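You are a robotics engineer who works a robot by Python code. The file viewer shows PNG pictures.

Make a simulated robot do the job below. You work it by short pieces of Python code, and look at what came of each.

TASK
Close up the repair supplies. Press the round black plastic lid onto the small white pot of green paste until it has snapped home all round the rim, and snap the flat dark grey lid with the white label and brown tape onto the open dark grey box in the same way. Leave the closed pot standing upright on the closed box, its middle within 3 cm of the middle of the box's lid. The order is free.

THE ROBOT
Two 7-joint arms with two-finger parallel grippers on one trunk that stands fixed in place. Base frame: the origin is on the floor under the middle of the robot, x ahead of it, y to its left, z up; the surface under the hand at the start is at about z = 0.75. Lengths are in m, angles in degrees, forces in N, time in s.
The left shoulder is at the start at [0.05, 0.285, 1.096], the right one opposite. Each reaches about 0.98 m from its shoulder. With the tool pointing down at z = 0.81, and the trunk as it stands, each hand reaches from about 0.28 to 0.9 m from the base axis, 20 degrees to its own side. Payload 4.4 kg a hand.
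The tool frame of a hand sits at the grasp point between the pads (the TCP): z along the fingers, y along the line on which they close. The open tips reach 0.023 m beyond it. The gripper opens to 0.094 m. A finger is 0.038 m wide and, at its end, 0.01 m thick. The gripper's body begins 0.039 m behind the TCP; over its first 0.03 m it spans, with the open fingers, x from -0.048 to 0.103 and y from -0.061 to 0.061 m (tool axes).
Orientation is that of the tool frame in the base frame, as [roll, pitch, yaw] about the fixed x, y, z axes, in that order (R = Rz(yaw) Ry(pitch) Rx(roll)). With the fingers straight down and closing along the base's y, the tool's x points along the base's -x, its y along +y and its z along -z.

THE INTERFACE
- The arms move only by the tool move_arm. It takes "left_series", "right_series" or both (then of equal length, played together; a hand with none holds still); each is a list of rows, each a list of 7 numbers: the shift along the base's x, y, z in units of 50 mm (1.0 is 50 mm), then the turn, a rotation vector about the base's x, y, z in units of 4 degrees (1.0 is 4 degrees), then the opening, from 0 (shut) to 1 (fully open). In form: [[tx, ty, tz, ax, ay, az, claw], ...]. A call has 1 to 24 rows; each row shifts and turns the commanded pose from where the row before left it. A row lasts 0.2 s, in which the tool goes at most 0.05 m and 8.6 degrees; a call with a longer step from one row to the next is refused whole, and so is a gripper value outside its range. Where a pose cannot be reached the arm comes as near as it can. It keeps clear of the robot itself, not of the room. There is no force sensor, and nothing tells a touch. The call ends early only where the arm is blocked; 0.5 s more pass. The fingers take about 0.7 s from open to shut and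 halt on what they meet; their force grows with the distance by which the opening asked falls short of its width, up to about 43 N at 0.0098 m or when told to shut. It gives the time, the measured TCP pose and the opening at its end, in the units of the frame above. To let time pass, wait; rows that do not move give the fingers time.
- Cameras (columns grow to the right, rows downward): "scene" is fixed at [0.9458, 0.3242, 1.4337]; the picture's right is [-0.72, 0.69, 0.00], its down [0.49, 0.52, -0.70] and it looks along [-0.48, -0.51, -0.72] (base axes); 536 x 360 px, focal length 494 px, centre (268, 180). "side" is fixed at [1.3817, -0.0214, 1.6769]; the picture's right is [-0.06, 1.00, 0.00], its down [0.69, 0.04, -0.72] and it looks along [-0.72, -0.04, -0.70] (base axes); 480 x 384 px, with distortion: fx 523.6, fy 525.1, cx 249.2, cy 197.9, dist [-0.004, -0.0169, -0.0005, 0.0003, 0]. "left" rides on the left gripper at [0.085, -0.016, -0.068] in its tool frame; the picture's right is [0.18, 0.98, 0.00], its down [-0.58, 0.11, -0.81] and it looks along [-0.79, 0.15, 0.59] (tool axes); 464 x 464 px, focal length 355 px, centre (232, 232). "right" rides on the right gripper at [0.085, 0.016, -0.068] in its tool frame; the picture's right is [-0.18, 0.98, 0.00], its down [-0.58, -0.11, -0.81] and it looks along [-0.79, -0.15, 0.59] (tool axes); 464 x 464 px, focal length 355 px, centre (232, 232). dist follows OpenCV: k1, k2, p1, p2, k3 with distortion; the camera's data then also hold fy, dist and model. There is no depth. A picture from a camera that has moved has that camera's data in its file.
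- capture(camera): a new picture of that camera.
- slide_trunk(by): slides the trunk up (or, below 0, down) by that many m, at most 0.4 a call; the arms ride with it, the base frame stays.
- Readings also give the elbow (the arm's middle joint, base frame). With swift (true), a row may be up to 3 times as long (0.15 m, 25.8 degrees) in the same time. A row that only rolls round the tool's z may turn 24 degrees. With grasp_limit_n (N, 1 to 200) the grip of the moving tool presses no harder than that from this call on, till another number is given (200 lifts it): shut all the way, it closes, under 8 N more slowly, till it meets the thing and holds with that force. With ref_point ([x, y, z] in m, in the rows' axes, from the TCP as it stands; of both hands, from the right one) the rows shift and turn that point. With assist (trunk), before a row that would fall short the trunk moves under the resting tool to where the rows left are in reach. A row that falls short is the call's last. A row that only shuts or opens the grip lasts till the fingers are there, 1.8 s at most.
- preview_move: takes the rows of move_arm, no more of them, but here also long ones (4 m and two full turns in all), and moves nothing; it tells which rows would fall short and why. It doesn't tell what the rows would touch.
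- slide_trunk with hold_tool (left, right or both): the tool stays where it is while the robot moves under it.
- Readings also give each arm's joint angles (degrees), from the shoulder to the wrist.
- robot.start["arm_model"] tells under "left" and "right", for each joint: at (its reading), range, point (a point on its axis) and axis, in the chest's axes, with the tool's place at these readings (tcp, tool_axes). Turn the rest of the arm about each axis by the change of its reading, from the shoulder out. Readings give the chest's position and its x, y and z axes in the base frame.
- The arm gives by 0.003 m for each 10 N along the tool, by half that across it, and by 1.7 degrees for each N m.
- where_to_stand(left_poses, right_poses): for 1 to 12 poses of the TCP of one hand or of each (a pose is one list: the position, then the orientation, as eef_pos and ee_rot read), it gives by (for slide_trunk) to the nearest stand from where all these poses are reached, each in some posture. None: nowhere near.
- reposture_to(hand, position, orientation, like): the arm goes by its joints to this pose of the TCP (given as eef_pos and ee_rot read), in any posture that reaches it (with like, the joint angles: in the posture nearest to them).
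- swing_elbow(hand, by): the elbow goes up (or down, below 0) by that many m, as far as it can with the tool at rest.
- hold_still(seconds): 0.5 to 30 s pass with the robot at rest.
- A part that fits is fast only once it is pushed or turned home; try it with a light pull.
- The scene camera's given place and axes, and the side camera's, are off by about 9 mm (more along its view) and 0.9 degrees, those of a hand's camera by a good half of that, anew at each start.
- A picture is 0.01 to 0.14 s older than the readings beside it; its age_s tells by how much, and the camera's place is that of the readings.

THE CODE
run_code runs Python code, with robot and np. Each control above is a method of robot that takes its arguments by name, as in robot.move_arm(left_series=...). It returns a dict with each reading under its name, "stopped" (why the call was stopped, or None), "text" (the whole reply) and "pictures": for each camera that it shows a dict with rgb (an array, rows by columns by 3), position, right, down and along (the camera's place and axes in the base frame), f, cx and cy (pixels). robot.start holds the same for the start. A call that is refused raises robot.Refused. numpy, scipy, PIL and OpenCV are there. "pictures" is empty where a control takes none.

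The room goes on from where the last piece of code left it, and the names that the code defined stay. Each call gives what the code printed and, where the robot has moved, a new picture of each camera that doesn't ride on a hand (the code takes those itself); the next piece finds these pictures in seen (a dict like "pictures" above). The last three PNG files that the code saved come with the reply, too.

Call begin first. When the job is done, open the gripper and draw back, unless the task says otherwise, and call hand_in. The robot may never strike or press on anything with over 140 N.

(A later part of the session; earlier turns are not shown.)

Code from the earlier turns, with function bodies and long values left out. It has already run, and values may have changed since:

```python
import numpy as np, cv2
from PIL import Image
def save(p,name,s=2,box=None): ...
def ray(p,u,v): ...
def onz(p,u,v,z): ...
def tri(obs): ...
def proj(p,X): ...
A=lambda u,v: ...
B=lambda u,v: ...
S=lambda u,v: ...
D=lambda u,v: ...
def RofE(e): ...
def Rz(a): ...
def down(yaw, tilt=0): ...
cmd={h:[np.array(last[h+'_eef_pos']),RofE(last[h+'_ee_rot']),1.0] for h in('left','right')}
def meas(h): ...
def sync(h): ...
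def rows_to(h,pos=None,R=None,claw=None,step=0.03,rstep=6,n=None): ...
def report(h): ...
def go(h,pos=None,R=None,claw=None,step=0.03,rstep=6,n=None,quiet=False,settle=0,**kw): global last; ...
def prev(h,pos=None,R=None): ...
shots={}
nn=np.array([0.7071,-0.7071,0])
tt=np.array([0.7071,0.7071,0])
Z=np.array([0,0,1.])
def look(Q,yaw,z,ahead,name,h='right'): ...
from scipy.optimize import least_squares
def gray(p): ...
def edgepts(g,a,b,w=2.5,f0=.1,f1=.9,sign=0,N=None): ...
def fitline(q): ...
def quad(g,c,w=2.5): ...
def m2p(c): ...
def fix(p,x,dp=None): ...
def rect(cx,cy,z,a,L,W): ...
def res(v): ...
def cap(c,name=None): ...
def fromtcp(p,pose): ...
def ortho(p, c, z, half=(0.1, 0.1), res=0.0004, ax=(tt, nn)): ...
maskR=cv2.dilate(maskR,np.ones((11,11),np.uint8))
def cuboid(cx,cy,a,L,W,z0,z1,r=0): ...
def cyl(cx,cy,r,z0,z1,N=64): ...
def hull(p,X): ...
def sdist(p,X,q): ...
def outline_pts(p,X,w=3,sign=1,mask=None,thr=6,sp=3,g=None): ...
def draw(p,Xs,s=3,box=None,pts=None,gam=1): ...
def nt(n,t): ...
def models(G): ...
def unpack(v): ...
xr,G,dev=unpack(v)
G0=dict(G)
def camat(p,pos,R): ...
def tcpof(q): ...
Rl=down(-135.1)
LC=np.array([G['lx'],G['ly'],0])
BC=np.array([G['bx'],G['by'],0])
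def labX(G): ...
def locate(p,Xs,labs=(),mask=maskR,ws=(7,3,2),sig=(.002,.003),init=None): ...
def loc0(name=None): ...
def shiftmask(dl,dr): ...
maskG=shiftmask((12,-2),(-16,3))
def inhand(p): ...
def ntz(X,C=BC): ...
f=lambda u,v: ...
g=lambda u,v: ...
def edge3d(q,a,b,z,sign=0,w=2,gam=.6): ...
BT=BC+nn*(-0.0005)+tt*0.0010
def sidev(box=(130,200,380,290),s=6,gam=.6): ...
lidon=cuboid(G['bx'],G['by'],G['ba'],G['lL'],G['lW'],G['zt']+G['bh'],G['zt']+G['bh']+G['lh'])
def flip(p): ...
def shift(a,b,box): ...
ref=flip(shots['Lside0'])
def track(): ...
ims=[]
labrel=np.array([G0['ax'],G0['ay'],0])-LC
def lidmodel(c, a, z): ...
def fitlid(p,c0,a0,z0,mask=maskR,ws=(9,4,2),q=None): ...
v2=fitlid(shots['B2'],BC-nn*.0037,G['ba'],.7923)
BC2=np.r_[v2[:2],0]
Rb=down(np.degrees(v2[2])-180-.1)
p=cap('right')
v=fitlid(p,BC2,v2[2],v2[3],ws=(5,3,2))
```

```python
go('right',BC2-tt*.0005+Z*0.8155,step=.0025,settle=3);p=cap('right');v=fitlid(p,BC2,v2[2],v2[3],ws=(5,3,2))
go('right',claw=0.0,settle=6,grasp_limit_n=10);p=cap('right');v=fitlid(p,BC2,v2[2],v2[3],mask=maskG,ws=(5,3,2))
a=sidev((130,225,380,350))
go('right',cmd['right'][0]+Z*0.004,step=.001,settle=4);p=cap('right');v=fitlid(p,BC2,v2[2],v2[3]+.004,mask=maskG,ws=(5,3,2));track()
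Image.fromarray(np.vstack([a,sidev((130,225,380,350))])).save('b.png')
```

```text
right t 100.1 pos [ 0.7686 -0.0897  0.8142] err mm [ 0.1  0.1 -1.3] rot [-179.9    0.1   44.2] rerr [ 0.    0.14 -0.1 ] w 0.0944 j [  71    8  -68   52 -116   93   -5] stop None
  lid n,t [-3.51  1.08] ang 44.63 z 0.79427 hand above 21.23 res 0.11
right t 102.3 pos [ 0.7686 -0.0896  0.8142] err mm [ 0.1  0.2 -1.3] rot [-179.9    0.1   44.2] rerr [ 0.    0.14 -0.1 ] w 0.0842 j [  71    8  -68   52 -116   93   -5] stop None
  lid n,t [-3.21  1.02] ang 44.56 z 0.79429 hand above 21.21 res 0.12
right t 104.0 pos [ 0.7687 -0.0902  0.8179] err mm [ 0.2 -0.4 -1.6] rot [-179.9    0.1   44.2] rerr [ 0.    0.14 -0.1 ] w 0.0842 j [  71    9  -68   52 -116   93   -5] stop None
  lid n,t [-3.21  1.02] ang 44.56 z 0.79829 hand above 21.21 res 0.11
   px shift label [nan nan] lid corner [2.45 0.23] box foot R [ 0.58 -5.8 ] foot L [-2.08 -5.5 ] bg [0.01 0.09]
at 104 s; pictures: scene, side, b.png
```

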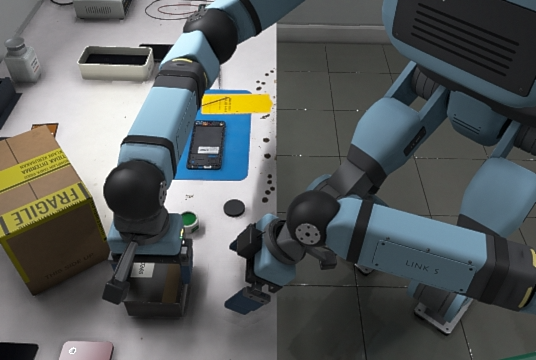

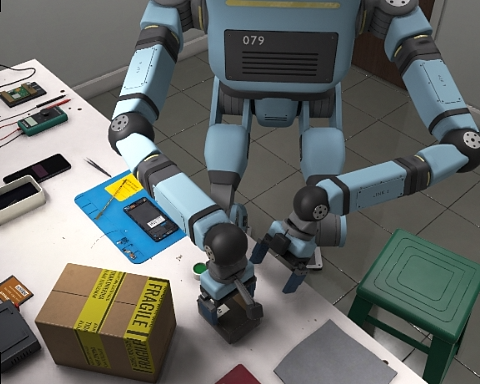

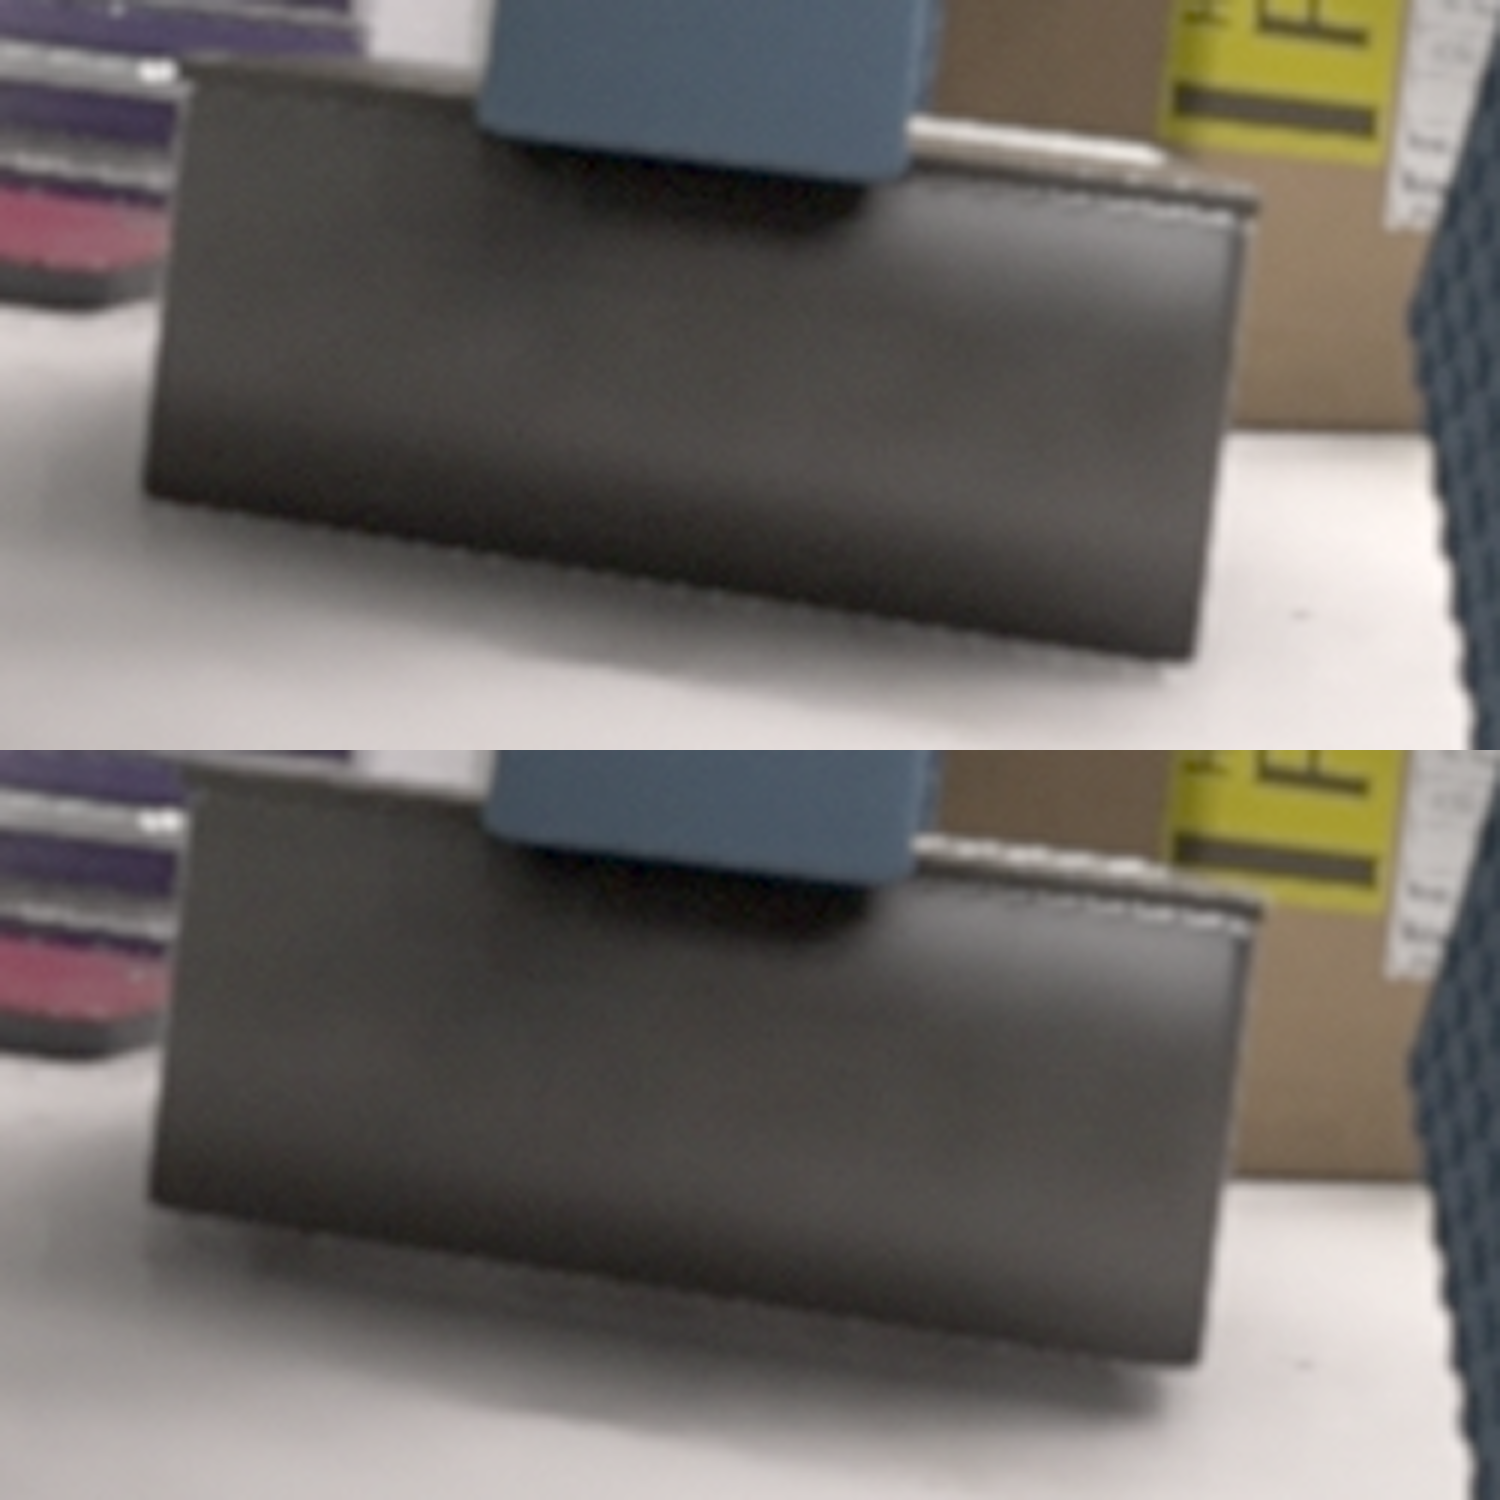

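```python
go('right',cmd['right'][0]-Z*0.0043,step=.001,settle=3)
go('right',claw=1.0,settle=3)
go('right',BC2-tt*.0005+Z*0.821,step=.003,settle=2)
go('right',BC2-tt*.0005+Z*0.8163,n=1,settle=4);p=cap('right');v=fitlid(p,BC2,v2[2],v2[3],ws=(5,3,2))
hab=p['cmd'][0][2]-v[3]
if 0.0218<hab<0.0228:
    go('right',claw=0.0,settle=6,grasp_limit_n=10);p=cap('right');v=fitlid(p,BC2,v2[2],v2[3],mask=maskG,ws=(5,3,2))
    a=sidev((130,215,380,350))
    go('right',cmd['right'][0]+Z*0.003,step=.001,settle=4);p=cap('right');v=fitlid(p,BC2,v2[2],v2[3]+.003,mask=maskG,ws=(5,3,2));track()
    Image.fromarray(np.vstack([a,sidev((130,215,380,350))])).save('b.png')
    go('right',cmd['right'][0]-Z*0.0033,step=.001,settle=3);go('right',claw=1.0,settle=3)
```

```text
right t 105.7 pos [ 0.77   -0.0902  0.8141] err mm [ 1.5 -0.4 -1.1] rot [-179.9    0.1   44.2] rerr [ 0.    0.14 -0.1 ] w 0.0842 j [  71    8  -68   52 -116   93   -5] stop None
right t 107.1 pos [ 0.77   -0.0901  0.8141] err mm [ 1.5 -0.3 -1.1] rot [-179.9    0.1   44.2] rerr [ 0.    0.14 -0.1 ] w 0.094 j [  71    8  -68   52 -116   93   -5] stop None
right t 108.0 pos [ 0.7689 -0.0901  0.8205] err mm [ 0.4 -0.3 -0.5] rot [-179.9    0.1   44.2] rerr [ 0.    0.14 -0.1 ] w 0.094 j [  72    9  -68   52 -116   93   -5] stop None
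right t 109.1 pos [ 0.77   -0.0901  0.8138] err mm [ 1.5 -0.3 -2.5] rot [-179.9    0.1   44.2] rerr [ 0.    0.14 -0.1 ] w 0.094 j [  71    8  -68   52 -116   93   -5] stop None
  lid n,t [-3.5   1.03] ang 44.56 z 0.79439 hand above 21.91 res 0.11
right t 111.5 pos [ 0.7701 -0.0902  0.8138] err mm [ 1.6 -0.4 -2.5] rot [-179.9    0.1   44.2] rerr [ 0.    0.14 -0.1 ] w 0.0845 j [  71    8  -68   52 -116   93   -5] stop None
  lid n,t [-3.2  1. ] ang 44.43 z 0.79439 hand above 21.91 res 0.11
right t 113.0 pos [ 0.7679 -0.0895  0.8176] err mm [-0.6  0.3 -1.7] rot [-179.9    0.1   44.2] rerr [ 0.    0.14 -0.1 ] w 0.0845 j [  71    9  -68   52 -116   93   -5] stop None
  lid n,t [-3.2   1.01] ang 44.43 z 0.7974 hand above 21.9 res 0.11
   px shift label [nan nan] lid corner [nan nan] box foot R [ 0.36 -2.1 ] foot L [-2.73 -3.08] bg [0.05 0.09]
right t 114.5 pos [ 0.7683 -0.0902  0.8148] err mm [-0.2 -0.4 -1.2] rot [-179.9    0.1   44.2] rerr [ 0.    0.14 -0.1 ] w 0.0845 j [  71    8  -67   52 -117   93   -5] stop None
right t 115.7 pos [ 0.7683 -0.0902  0.8148] err mm [-0.2 -0.4 -1.2] rot [-179.9    0.1   44.2] rerr [ 0.    0.14 -0.1 ] w 0.094 j [  71    8  -67   52 -117   93   -5] stop None
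at 116 s; pictures: scene, side, b.png
```

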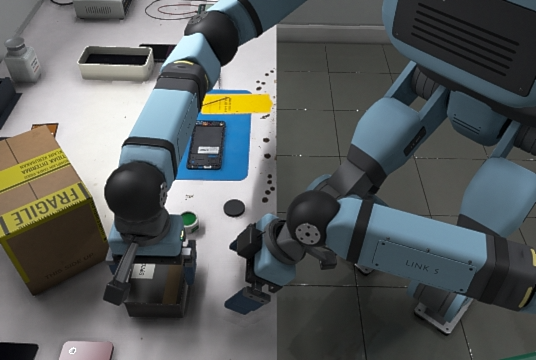

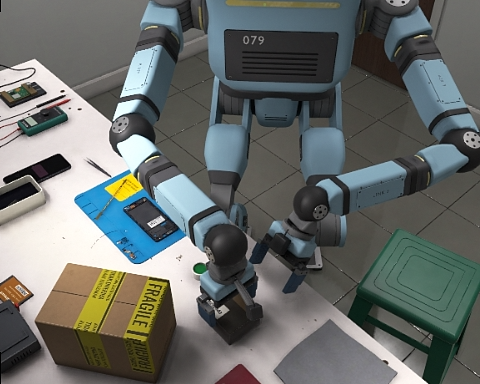

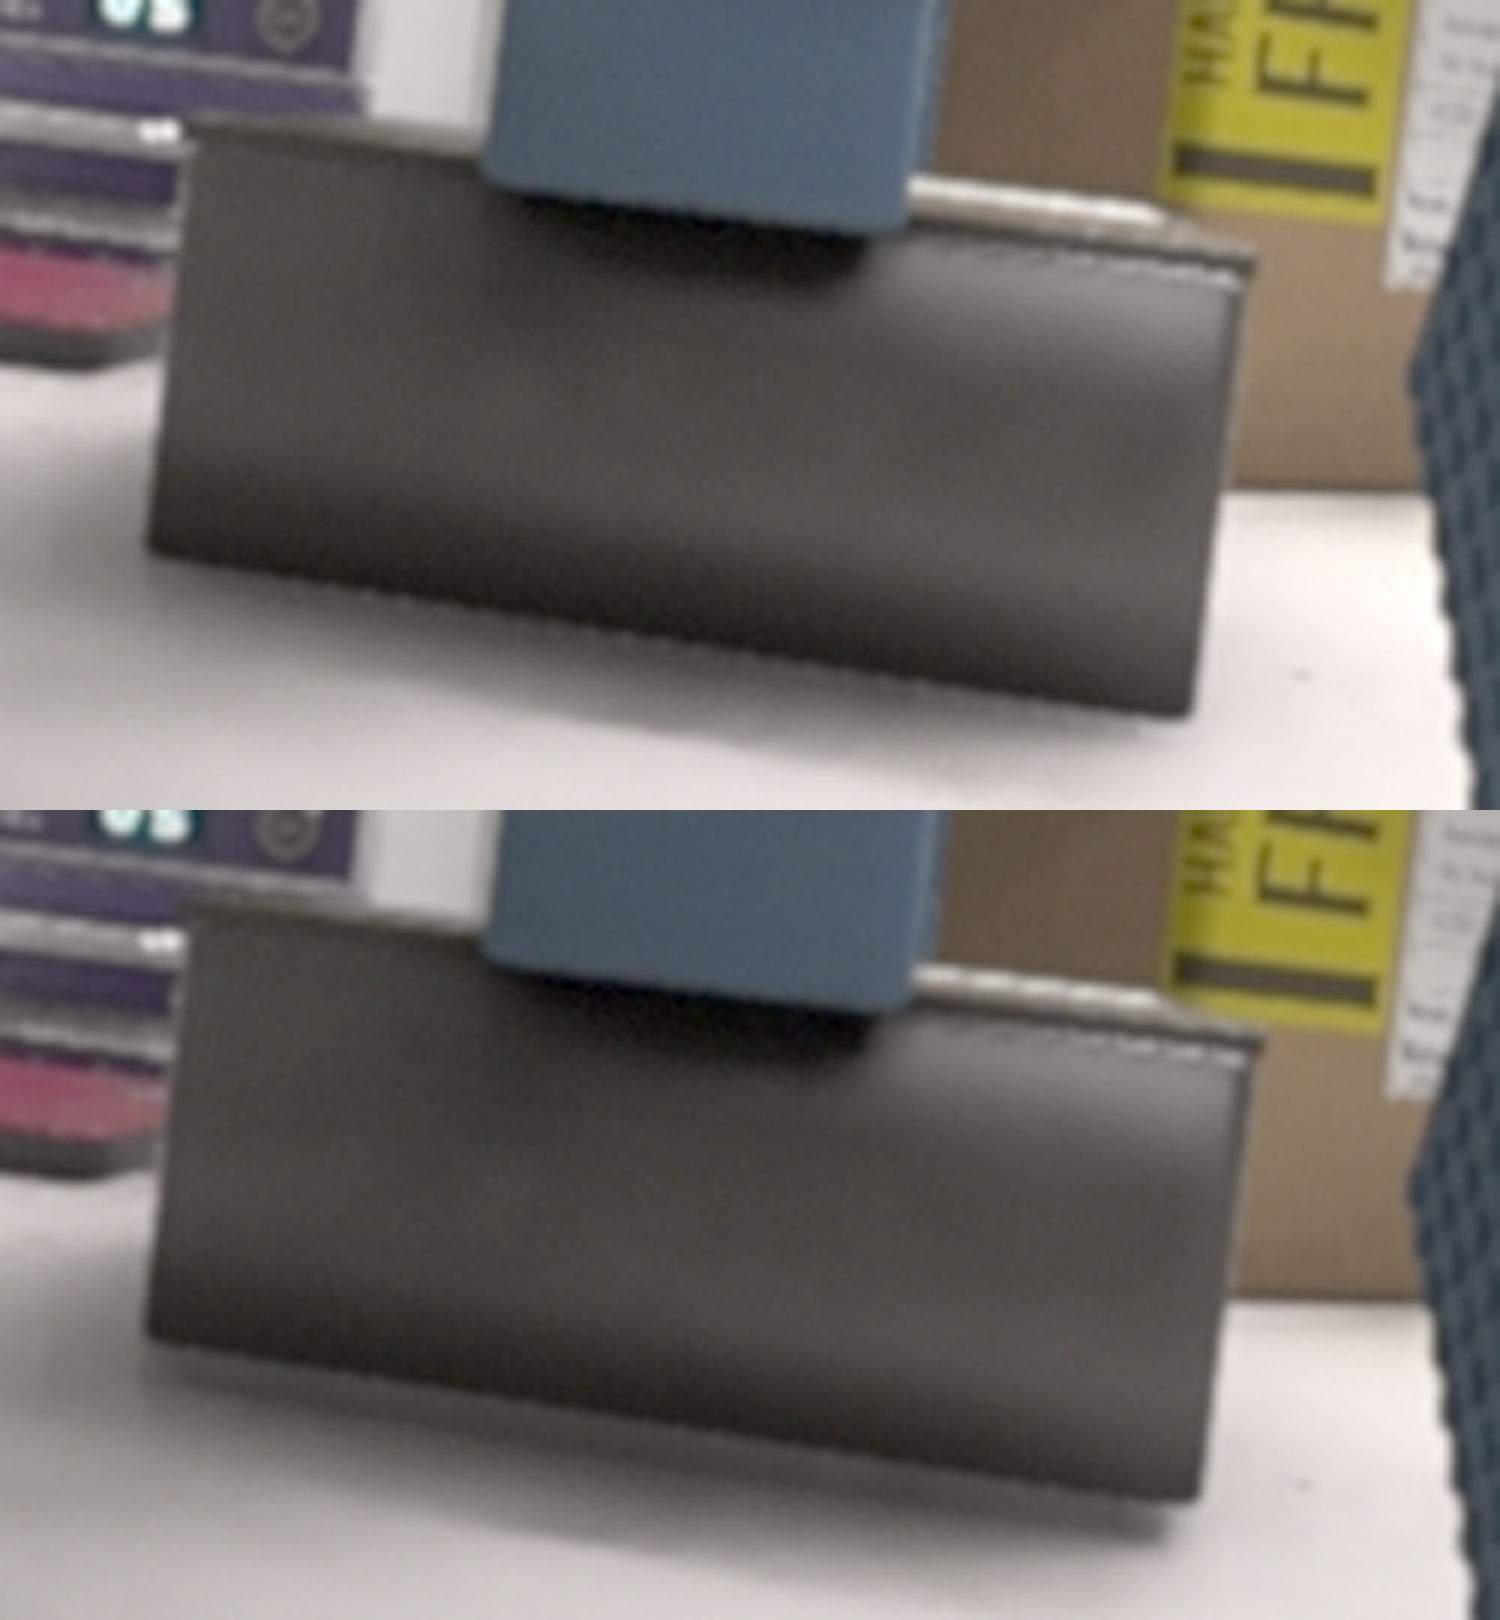

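```python
go('right',BC2+Z*0.835,step=.007,settle=1)
go('right',claw=0.058/0.094,settle=6,grasp_limit_n=200)
ims=[]
for dt in (0.029,-0.029):
    c=BC2+tt*dt
    go('right',c+Z*0.828,step=.015,settle=2,quiet=True)
    go('right',c+Z*0.819,step=.003,settle=2,quiet=True)
    go('right',c+Z*0.803,step=.0016,settle=4)
    ims.append(sidev((130,215,380,280)))
    go('right',c+Z*0.828,step=.004,settle=2,quiet=True)
go('right',BC2+Z*0.86,settle=2);track();ims.append(sidev((130,215,380,350)))
Image.fromarray(np.vstack(ims)).save('b.png')
```

```text
right t 116.8 pos [ 0.7695 -0.0891  0.8337] err mm [ 0.6  0.4 -1.3] rot [-179.9    0.1   44.2] rerr [ 0.    0.14 -0.1 ] w 0.094 j [  72    9  -67   53 -116   95   -5] stop None
right t 118.8 pos [ 0.7695 -0.0889  0.8337] err mm [ 0.6  0.6 -1.3] rot [-179.9    0.1   44.2] rerr [ 0.    0.14 -0.1 ] w 0.0581 j [  72    9  -67   53 -116   95   -5] stop None
right t 123.7 pos [ 0.7887 -0.0684  0.8168] err mm [-0.7  0.6 13.8] rot [179.9  -0.1  44.3] rerr [-0.   -0.14 -0.  ] w 0.0581 j [  73    3  -68   42 -117   91   -9] stop None
right t 131.0 pos [ 0.7473 -0.1096  0.817 ] err mm [-1.1  0.4 14. ] rot [179.9  -0.1  44.3] rerr [-0.   -0.14 -0.  ] w 0.0579 j [  69   13  -67   60 -117   94   -3] stop None
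right t 133.8 pos [ 0.7683 -0.0883  0.8609] err mm [-0.6  1.2  0.9] rot [-179.7    0.1   44.3] rerr [ 0.14  0.28 -0.  ] w 0.0583 j [  74    9  -66   54 -116   97   -4] stop None
   px shift label [-0.35  0.39] lid corner [-1.11  0.49] box foot R [-1.42  1.67] foot L [-3.59  1.16] bg [-0.    0.22]
at 134 s; pictures: scene, side, b.png
```

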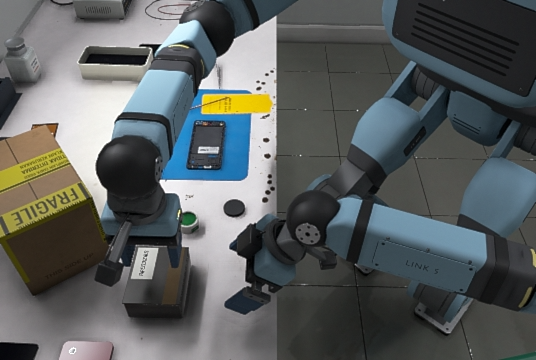

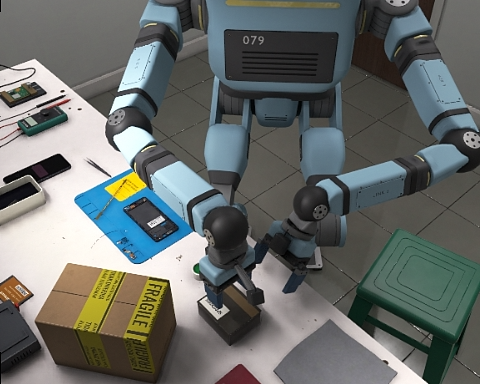

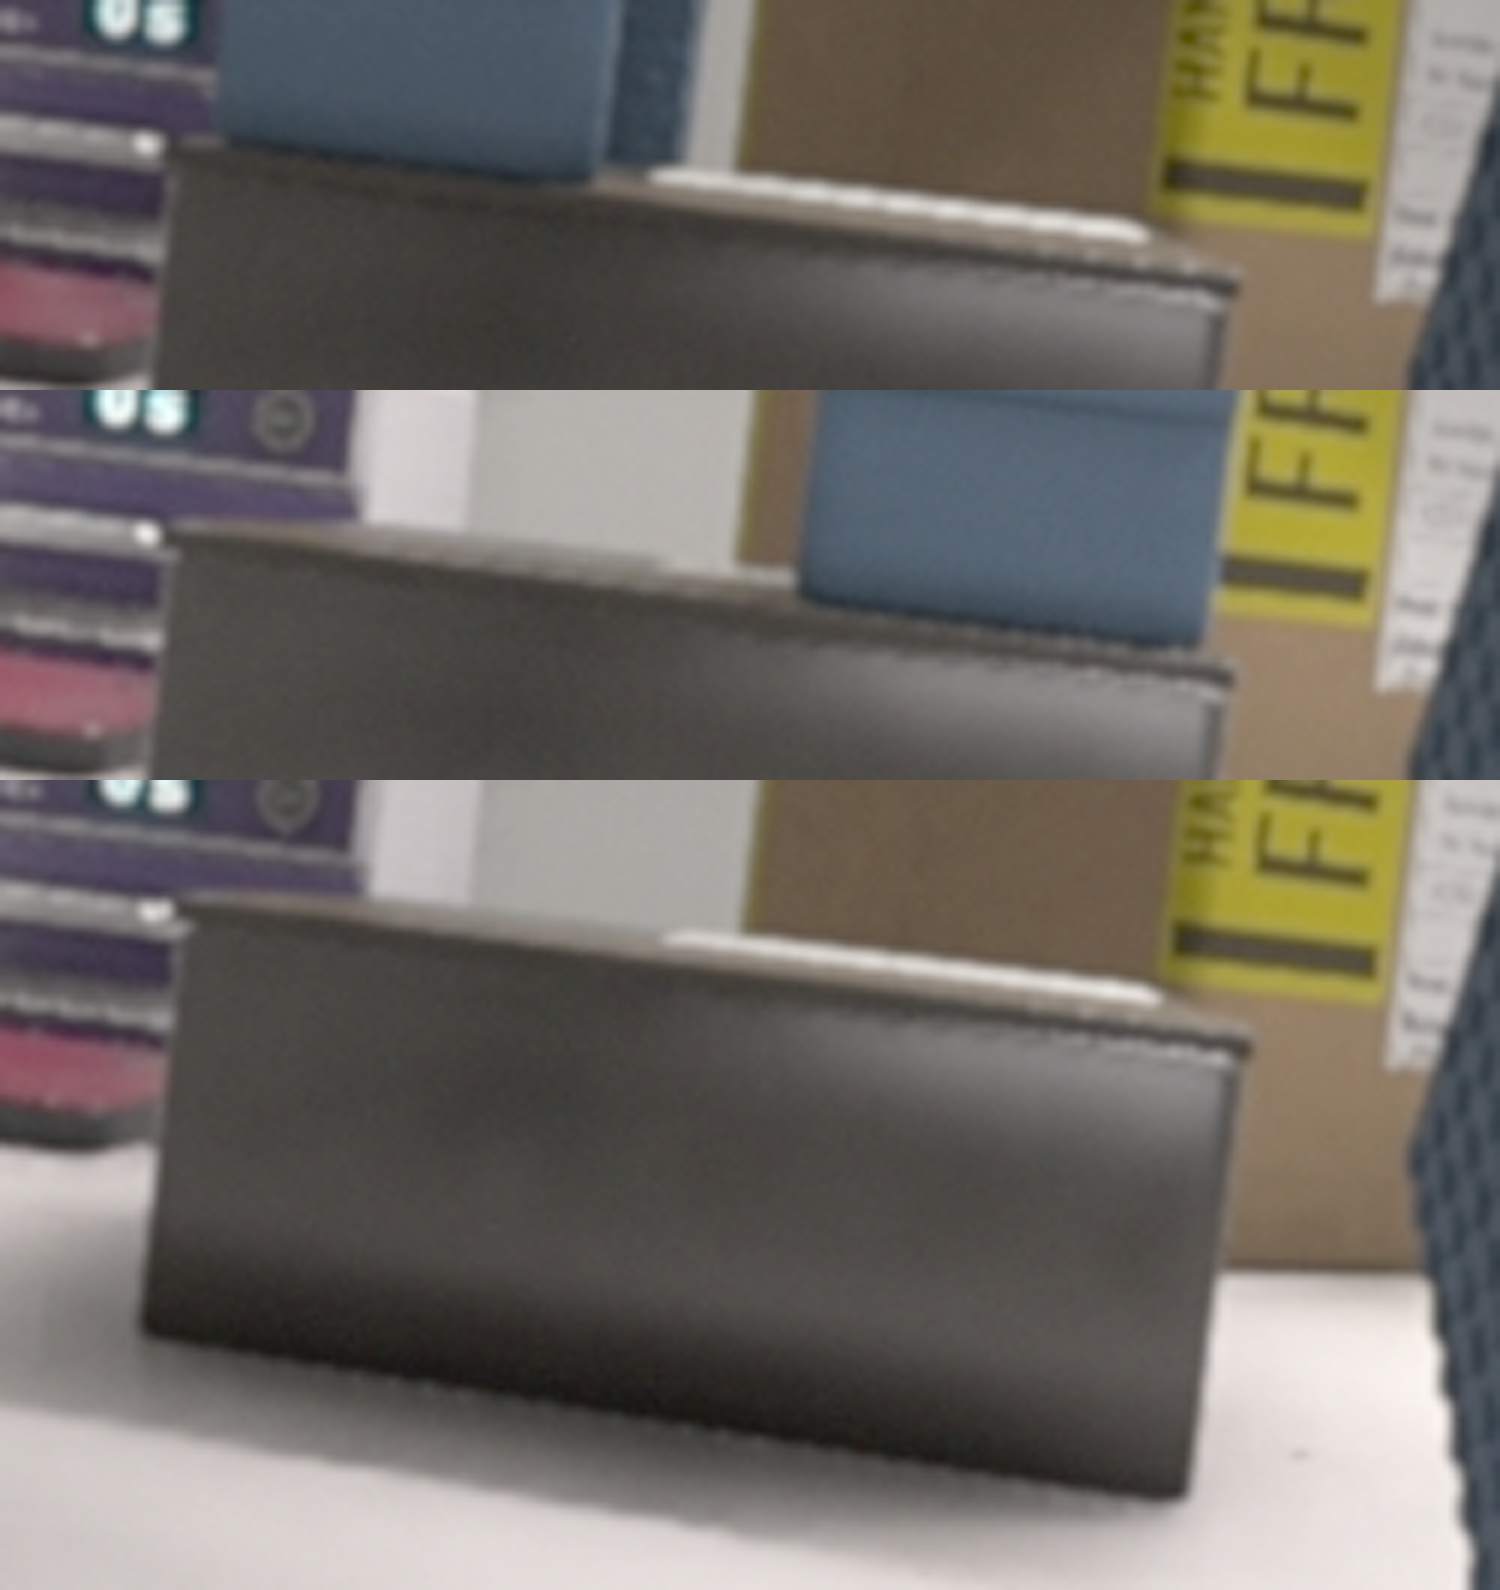

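```python
go('left',0.33*nn+0.478*tt+Z*0.80,down(-45,33))
go('left',0.31*nn+0.56*tt+Z*0.80,down(-45,33))
PC=np.array([.657,-.161,0]);CC=np.array([G['cx'],G['cy'],0])
go('right',BC2+Z*0.87,claw=1.0,settle=2)
ims=[]
ims.append(look(PC,-135,0.85,0.0,'P0')['rgb'][:310])
ims.append(look(PC,-135,0.812,0.0,'P1')['rgb'][:310])
ims.append(look(PC,-90,0.812,0.0,'P2')['rgb'][:310])
ims.append(look(PC,-45,0.812,0.01,'P3')['rgb'][:310])
save(np.vstack([np.hstack(ims[:2]),np.hstack(ims[2:])]),'a.png',1.6)
save(shots['P1'],'b.png',6,(130,90,330,290))
```

```text
left t 135.3 pos [0.5716 0.1032 0.7996] err mm [ 0.3 -1.5 -0.4] rot [179.9  33.1 135. ] rerr [-0.01 -0.13  0.05] w 0.0941 j [ 62  39 -79 111  52 -61  28] stop None
left t 136.3 pos [0.615  0.177  0.8018] err mm [-0.2  0.2  1.8] rot [179.9  33.1 135. ] rerr [-0.01 -0.13  0.05] w 0.0941 j [ 63  45 -78 105  61 -56  16] stop None
right t 137.0 pos [ 0.7694 -0.0884  0.8709] err mm [0.5 1.1 0.9] rot [-179.8    0.1   44.3] rerr [ 0.07  0.21 -0.  ] w 0.0938 j [  74    9  -66   54 -115   97   -4] stop None
right t 138.7 pos [ 0.6568 -0.1629  0.8502] err mm [-0.2 -1.9  0.2] rot [180.    0.   44.8] rerr [ 0.   0.  -0.2] w 0.0938 j [  65   27  -64   86 -114  101    7] stop None
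  elbow [0.3973, -0.4601, 0.9385]
right t 139.8 pos [ 0.6568 -0.1616  0.8122] err mm [-0.2 -0.6  0.2] rot [180.    0.   44.8] rerr [ 0.   0.  -0.2] w 0.0938 j [  62   27  -66   85 -115   98    6] stop None
  elbow [0.3908, -0.4592, 0.9283]
right t 142.3 pos [ 0.6572 -0.1607  0.8098] err mm [ 0.2  0.3 -2.2] rot [-180.    -0.1   90.2] rerr [0.1 0.  0.2] w 0.0938 j [  66   28  -71   85 -112   95  -38] stop None
  elbow [0.3999, -0.4659, 0.9471]
right t 144.6 pos [ 0.6492 -0.1543  0.8115] err mm [-0.7 -0.4 -0.5] rot [180.    0.1 134.9] rerr [-0.07 -0.07 -0.1 ] w 0.0938 j [  68   29  -75   86 -109   93  -80] stop None
  elbow [0.4045, -0.4697, 0.962]
at 145 s; pictures: scene, side, a.png, b.png
```

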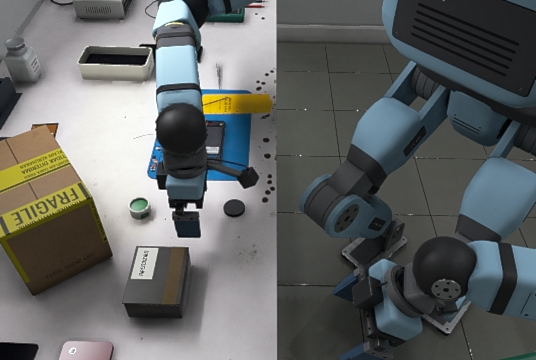

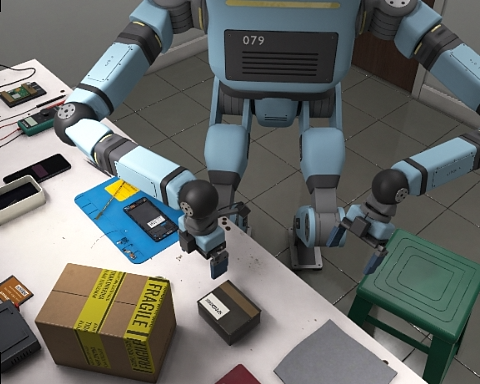

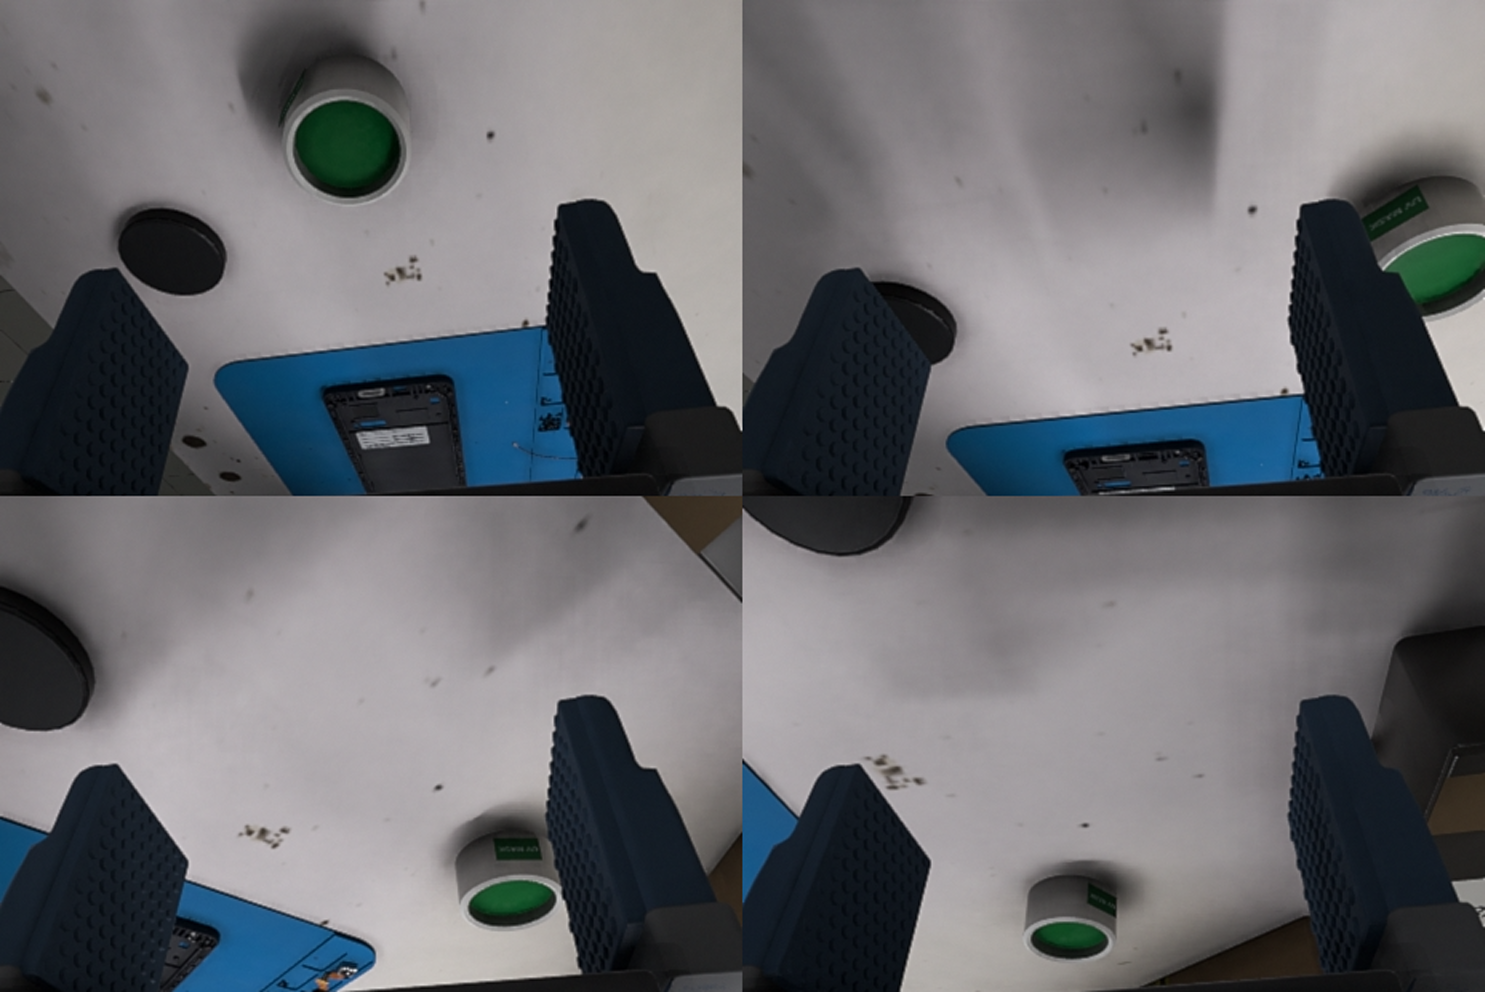

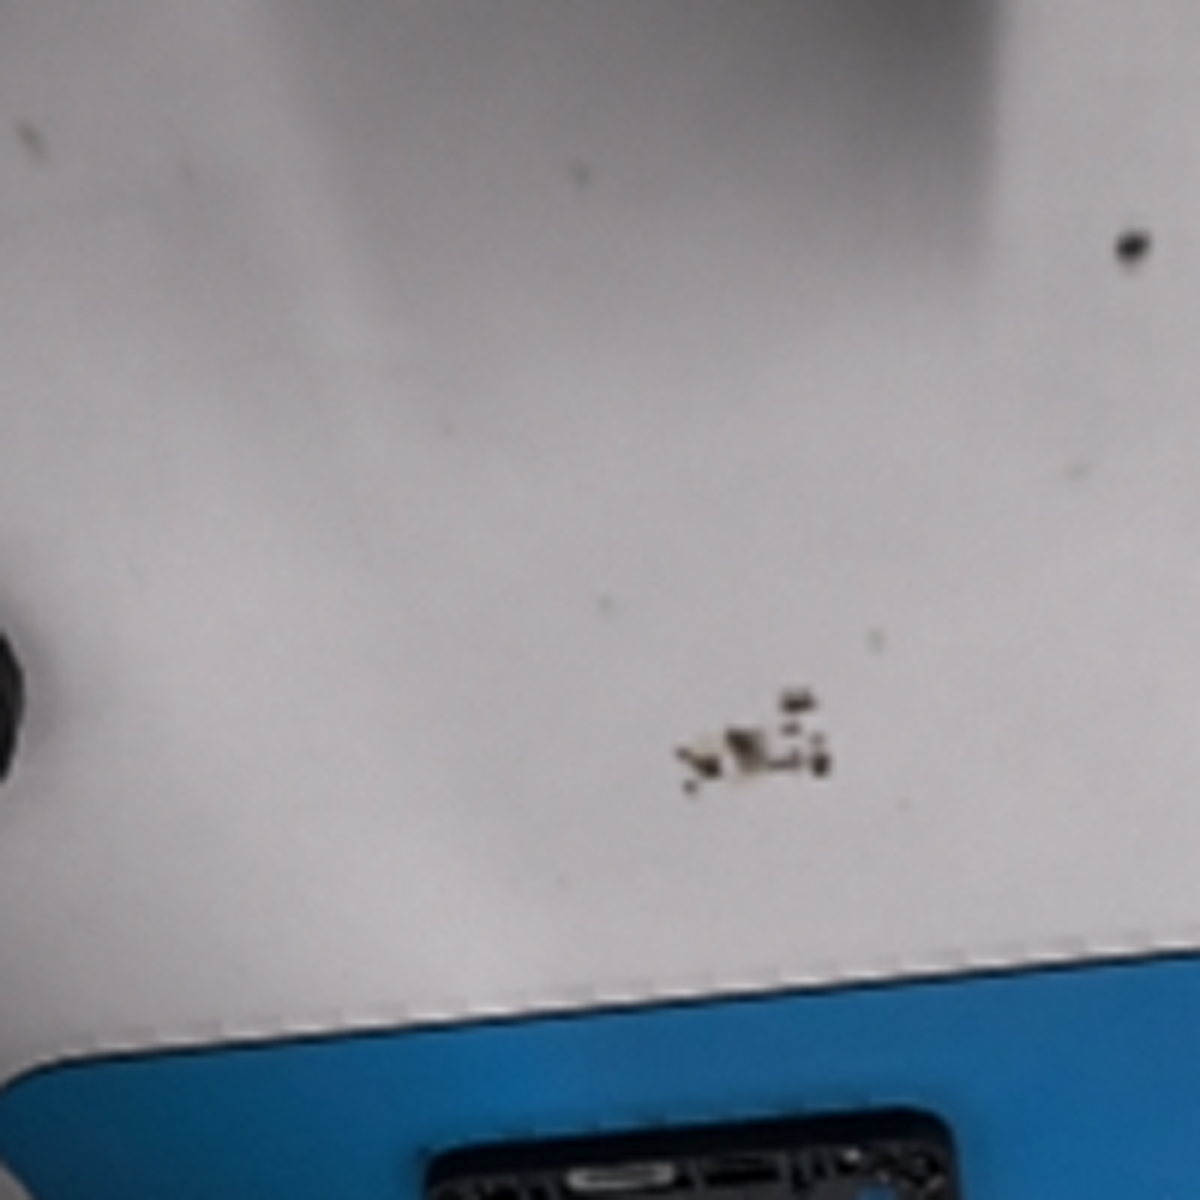

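```python
def circ(c,r,z,N=64):
    a=np.linspace(0,2*np.pi,N,endpoint=False);return np.c_[c[0]+r*np.cos(a),c[1]+r*np.sin(a),0*a+z]
Qs={k:camat(shots[k],*shots[k]['cmd']) for k in('P0','P1','P2','P3')}
c0=m2p([(346,148),(1435,270),(511,904),(1068,938)])
for k,c in zip(Qs,c0): print(k,onz(Qs[k],*c,0.773))
# carton foot line in P3, and in earlier views
print('carton foot',[onz(Qs['P3'],*u,G['zt']) for u in m2p([(1160,980),(1308,916)])])
q=camat(shots['G3'],*shots['G3']['cmd']);print('corner',onz(q,980/2.5,428/2.5,G['zt']))
q=fix(shots['R9'],xr,dev['R9']);print('R9',onz(q,*m2p([(1088,386)])[0],G['zt']),onz(q,*m2p([(973,424)])[0],G['zt']))
last=robot.hold_still(seconds=1)
p=cap('right','P4');print('pot still?',shift(gray(shots['P3']),gray(p),(170,230,240,295)))
save(p,'a.png',3,(0,0,464,310))
```

```text
P0 [ 0.6599 -0.1583  0.773 ]
P1 [ 0.7031 -0.2413  0.773 ]
P2 [ 0.6998 -0.2458  0.773 ]
P3 [ 0.6979 -0.2438  0.773 ]
carton foot [array([ 0.7805, -0.288 ,  0.752 ]), array([ 0.7935, -0.1984,  0.752 ])]
corner [ 0.7898 -0.1984  0.752 ]
R9 [ 0.7922 -0.2328  0.752 ] [ 0.762  -0.4049  0.752 ]
pot still? [0.07 0.2 ]
at 146 s; pictures: scene, side, a.png
```

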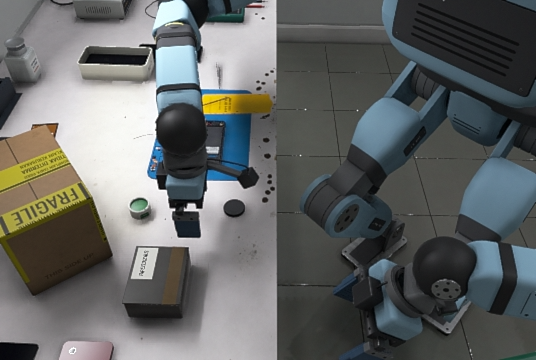

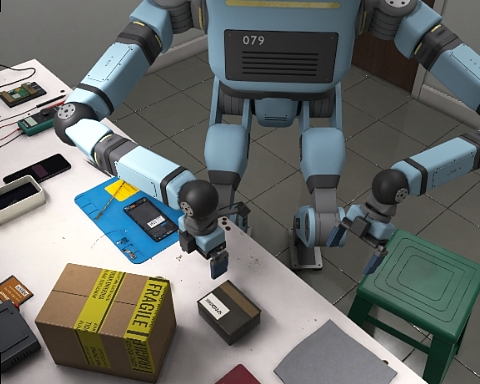

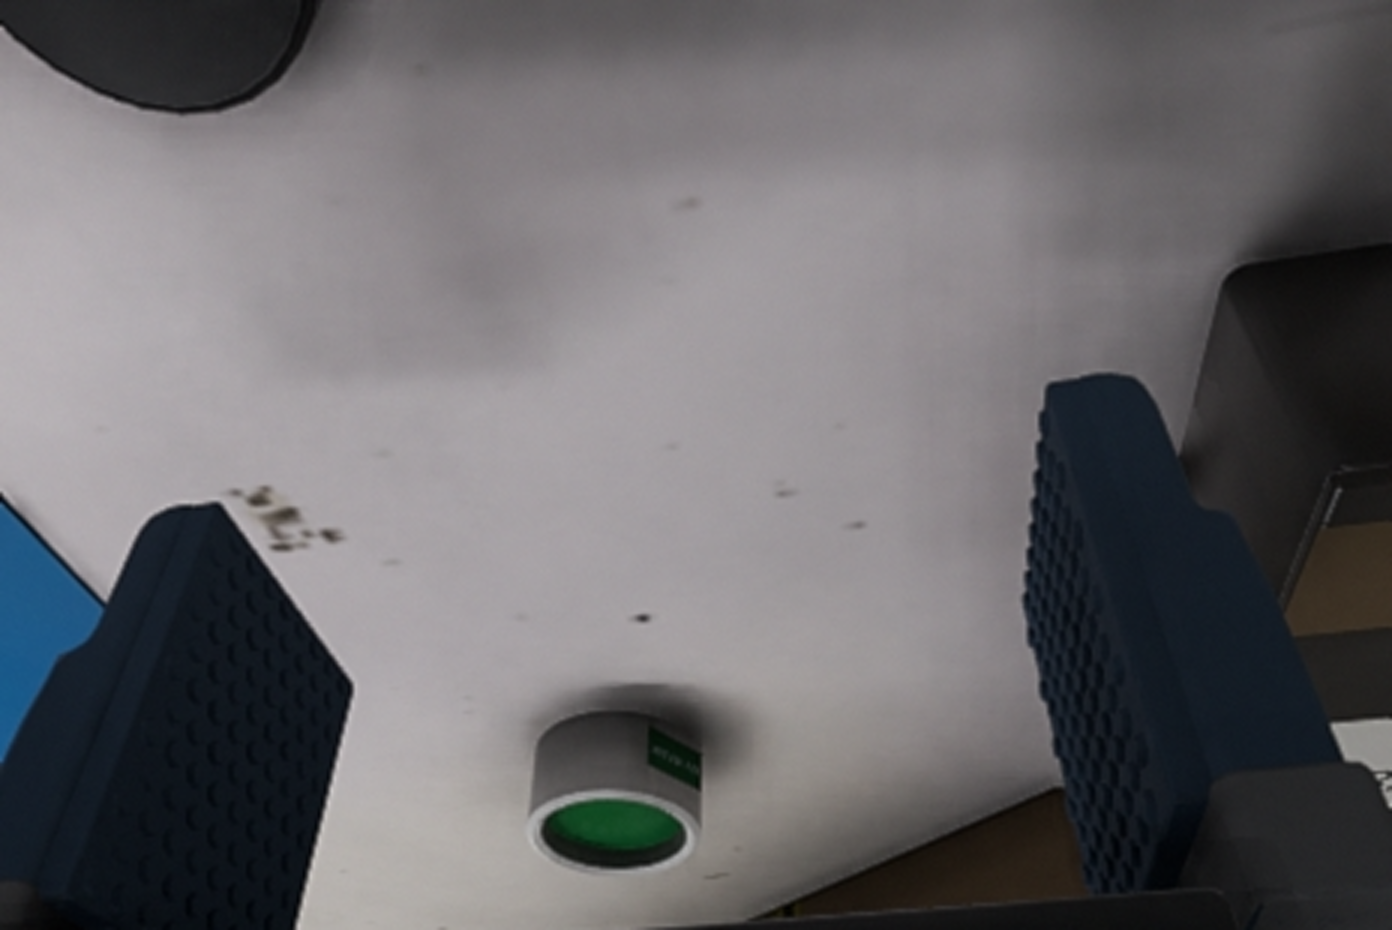

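```python
PC=np.array([.699,-.244,0])
def fitcirc(views,c,r,z,sign=1,ws=(4,2.5,1.5),fixr=False,fixz=False,mask=maskR,thr=8):
    v=np.array([c[0],c[1],r,z])
    for w in ws:
        ob=[outline_pts(q,circ(v,v[2],v[3]),w,sign,mask,thr,2) for q in views]
        F=lambda v:np.concatenate([sdist(q,circ(v,v[2],v[3]),o) for q,o in zip(views,ob) if len(o)]+[[(v[2]-r)*1e5*fixr,(v[3]-z)*1e5*fixz]])
        s=least_squares(F,v,x_scale=.001,loss='soft_l1',f_scale=.4);v=s.x
    print('  circle',np.round(v,5),'res',round(np.median(np.abs(s.fun)),2),len(s.fun));return v
old=[fix(shots[k],xr,dev[k]) for k in('R0','R2','R4','R5','R9','R1')]
vi=fitcirc(old,[.66,-.1585],.016,.773)
vo=fitcirc(old,vi,.0190,vi[3],-1,ws=(2,1.5),thr=4)
go('right',[0.64,-0.20,0.835],down(-9))
ims=[]
a=look(PC,-9,0.835,0.02,'P5');b=look(PC,-9,0.812,0.003,'P6')
for p in(a,b):
    q=camat(p,*p['cmd']);v=fitcirc([q],PC,vi[2],vi[3],fixz=True,ws=(8,4,2))
    u=proj(q,[*v[:2],v[3]])[0].astype(int)
    ims.append(draw(q,[circ(v,v[2],v[3]),circ(v,vo[2],v[3]),circ(v,vo[2],G['zt'])],5,(u[0]-75,u[1]-90,u[0]+75,u[1]+60),gam=.8))
Image.fromarray(np.hstack(ims)).save('a.png')
```

```text
circle [ 0.6571 -0.1618  0.0158  0.7713] res 0.2 294
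  circle [ 0.6571 -0.162   0.0189  0.7711] res 0.29 207
right t 147.2 pos [ 0.6396 -0.2012  0.8334] err mm [-0.4 -1.2 -1.6] rot [-179.8    0.2  171.4] rerr [-0.23 -0.17  0.4 ] w 0.0938 j [  71   35  -77   91 -105   92 -117] stop None
right t 148.3 pos [ 0.6789 -0.2428  0.8333] err mm [-0.3 -1.9 -1.7] rot [-180.     0.1  171.2] rerr [-0.02 -0.1   0.2 ] w 0.0938 j [  72   36  -77   84 -105   91 -125] stop None
  elbow [0.3873, -0.5149, 0.9949]
right t 149.2 pos [ 0.6957 -0.2457  0.8113] err mm [-0.3 -2.2 -0.7] rot [-180.     0.1  171.1] rerr [-0.02 -0.1   0.1 ] w 0.0938 j [  71   34  -78   79 -106   89 -128] stop None
  elbow [0.3914, -0.5044, 0.9837]
  circle [ 0.701  -0.2457  0.0159  0.7713] res 0.0 92
  circle [ 0.7019 -0.2451  0.016   0.7713] res 0.01 107
at 149 s; pictures: scene, side, a.png
```

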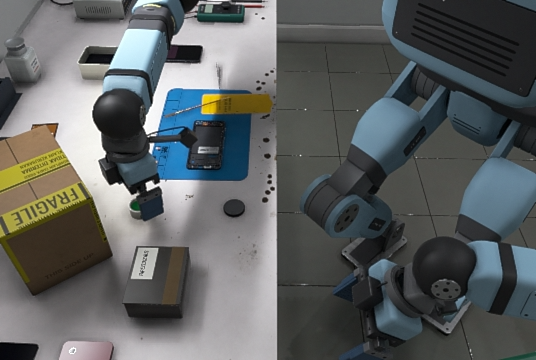

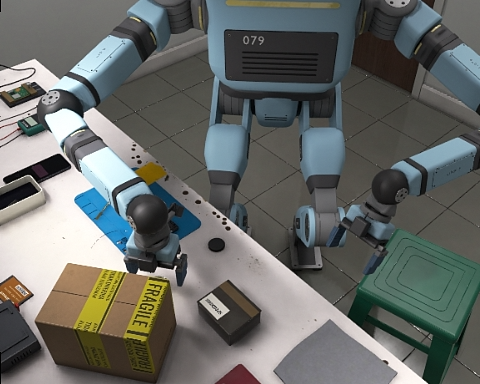

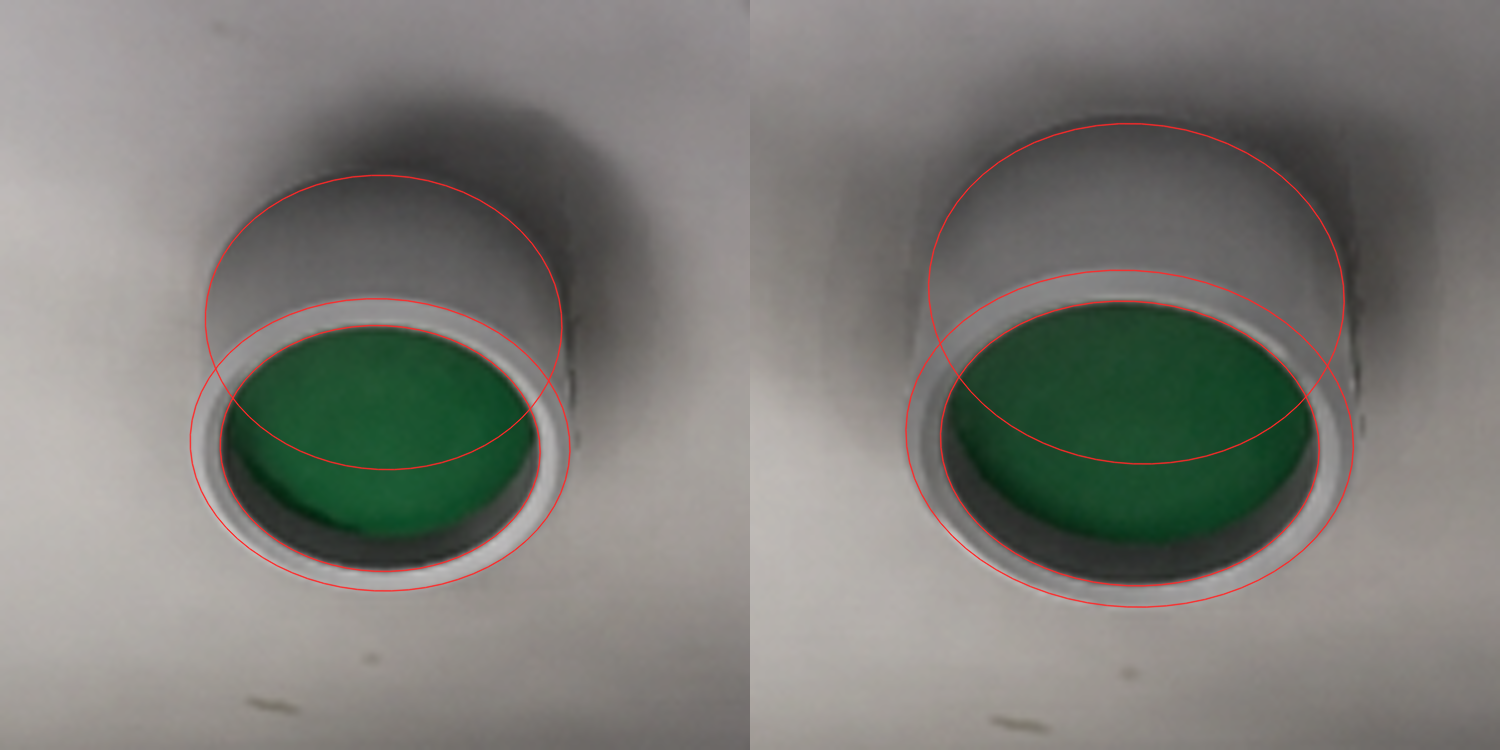

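```python
PC=np.array([.7015,-.2454,0]);Rp=down(-9)
def fitcap(q,c,z0,ws=(7,3,2),mask=maskR,free=False):
    v=np.array([c[0],c[1],z0,G['cr']])
    for w in ws:
        o=outline_pts(q,cyl(v[0],v[1],v[3],v[2],v[2]+G['ch']),w,1,mask,5,2)
        F=lambda v:np.r_[sdist(q,cyl(v[0],v[1],v[3],v[2],v[2]+G['ch']),o),(v[3]-G['cr'])*1e5*free,(v[2]-z0)*1e5*(not free)]
        s=least_squares(F,v,x_scale=.001,loss='soft_l1',f_scale=.4);v=s.x
    print('  cap',np.round(v,5),'res',round(np.median(np.abs(s.fun)),2),len(o));return v
go('right',[*cmd['right'][0][:2],0.83],quiet=True)
go('right',CC+Z*0.82,Rp,settle=3)
p=cap('right','C0');q=camat(p,*p['cmd']);v=fitcap(q,CC,G['zt']);fitcap(q,CC,G['zt'],free=True)
CC=np.r_[v[:2],0]
go('right',CC+Z*0.79,Rp,step=.01,settle=3)
p=cap('right','C1');q=camat(p,*p['cmd']);v=fitcap(q,CC,G['zt']);vf=fitcap(q,CC,G['zt'],free=True)
Image.fromarray(draw(q,[cyl(v[0],v[1],v[3],v[2],v[2]+G['ch'])],3,gam=.7)).save('a.png')
```

```text
right t 151.8 pos [ 0.5708 -0.1352  0.8187] err mm [-1.5 -0.6 -1.3] rot [-180.     0.2  171.2] rerr [-0.03 -0.2   0.2 ] w 0.0938 j [  68   32  -78  101 -108   93 -105] stop None
  cap [ 0.5739 -0.1329  0.752   0.0197] res 0.1 136
  cap [ 0.5734 -0.1327  0.7528  0.0196] res 0.1 136
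right t 153.3 pos [ 0.575  -0.1334  0.7893] err mm [ 1.1 -0.5 -0.7] rot [-180.     0.1  171.1] rerr [-0.02 -0.1   0.1 ] w 0.0938 j [  66   32  -80   99 -110   91 -106] stop None
  cap [ 0.5728 -0.1337  0.752   0.0198] res 0.1 147
  cap [ 0.5718 -0.1332  0.7531  0.0196] res 0.1 146
at 153 s; pictures: scene, side, a.png
```

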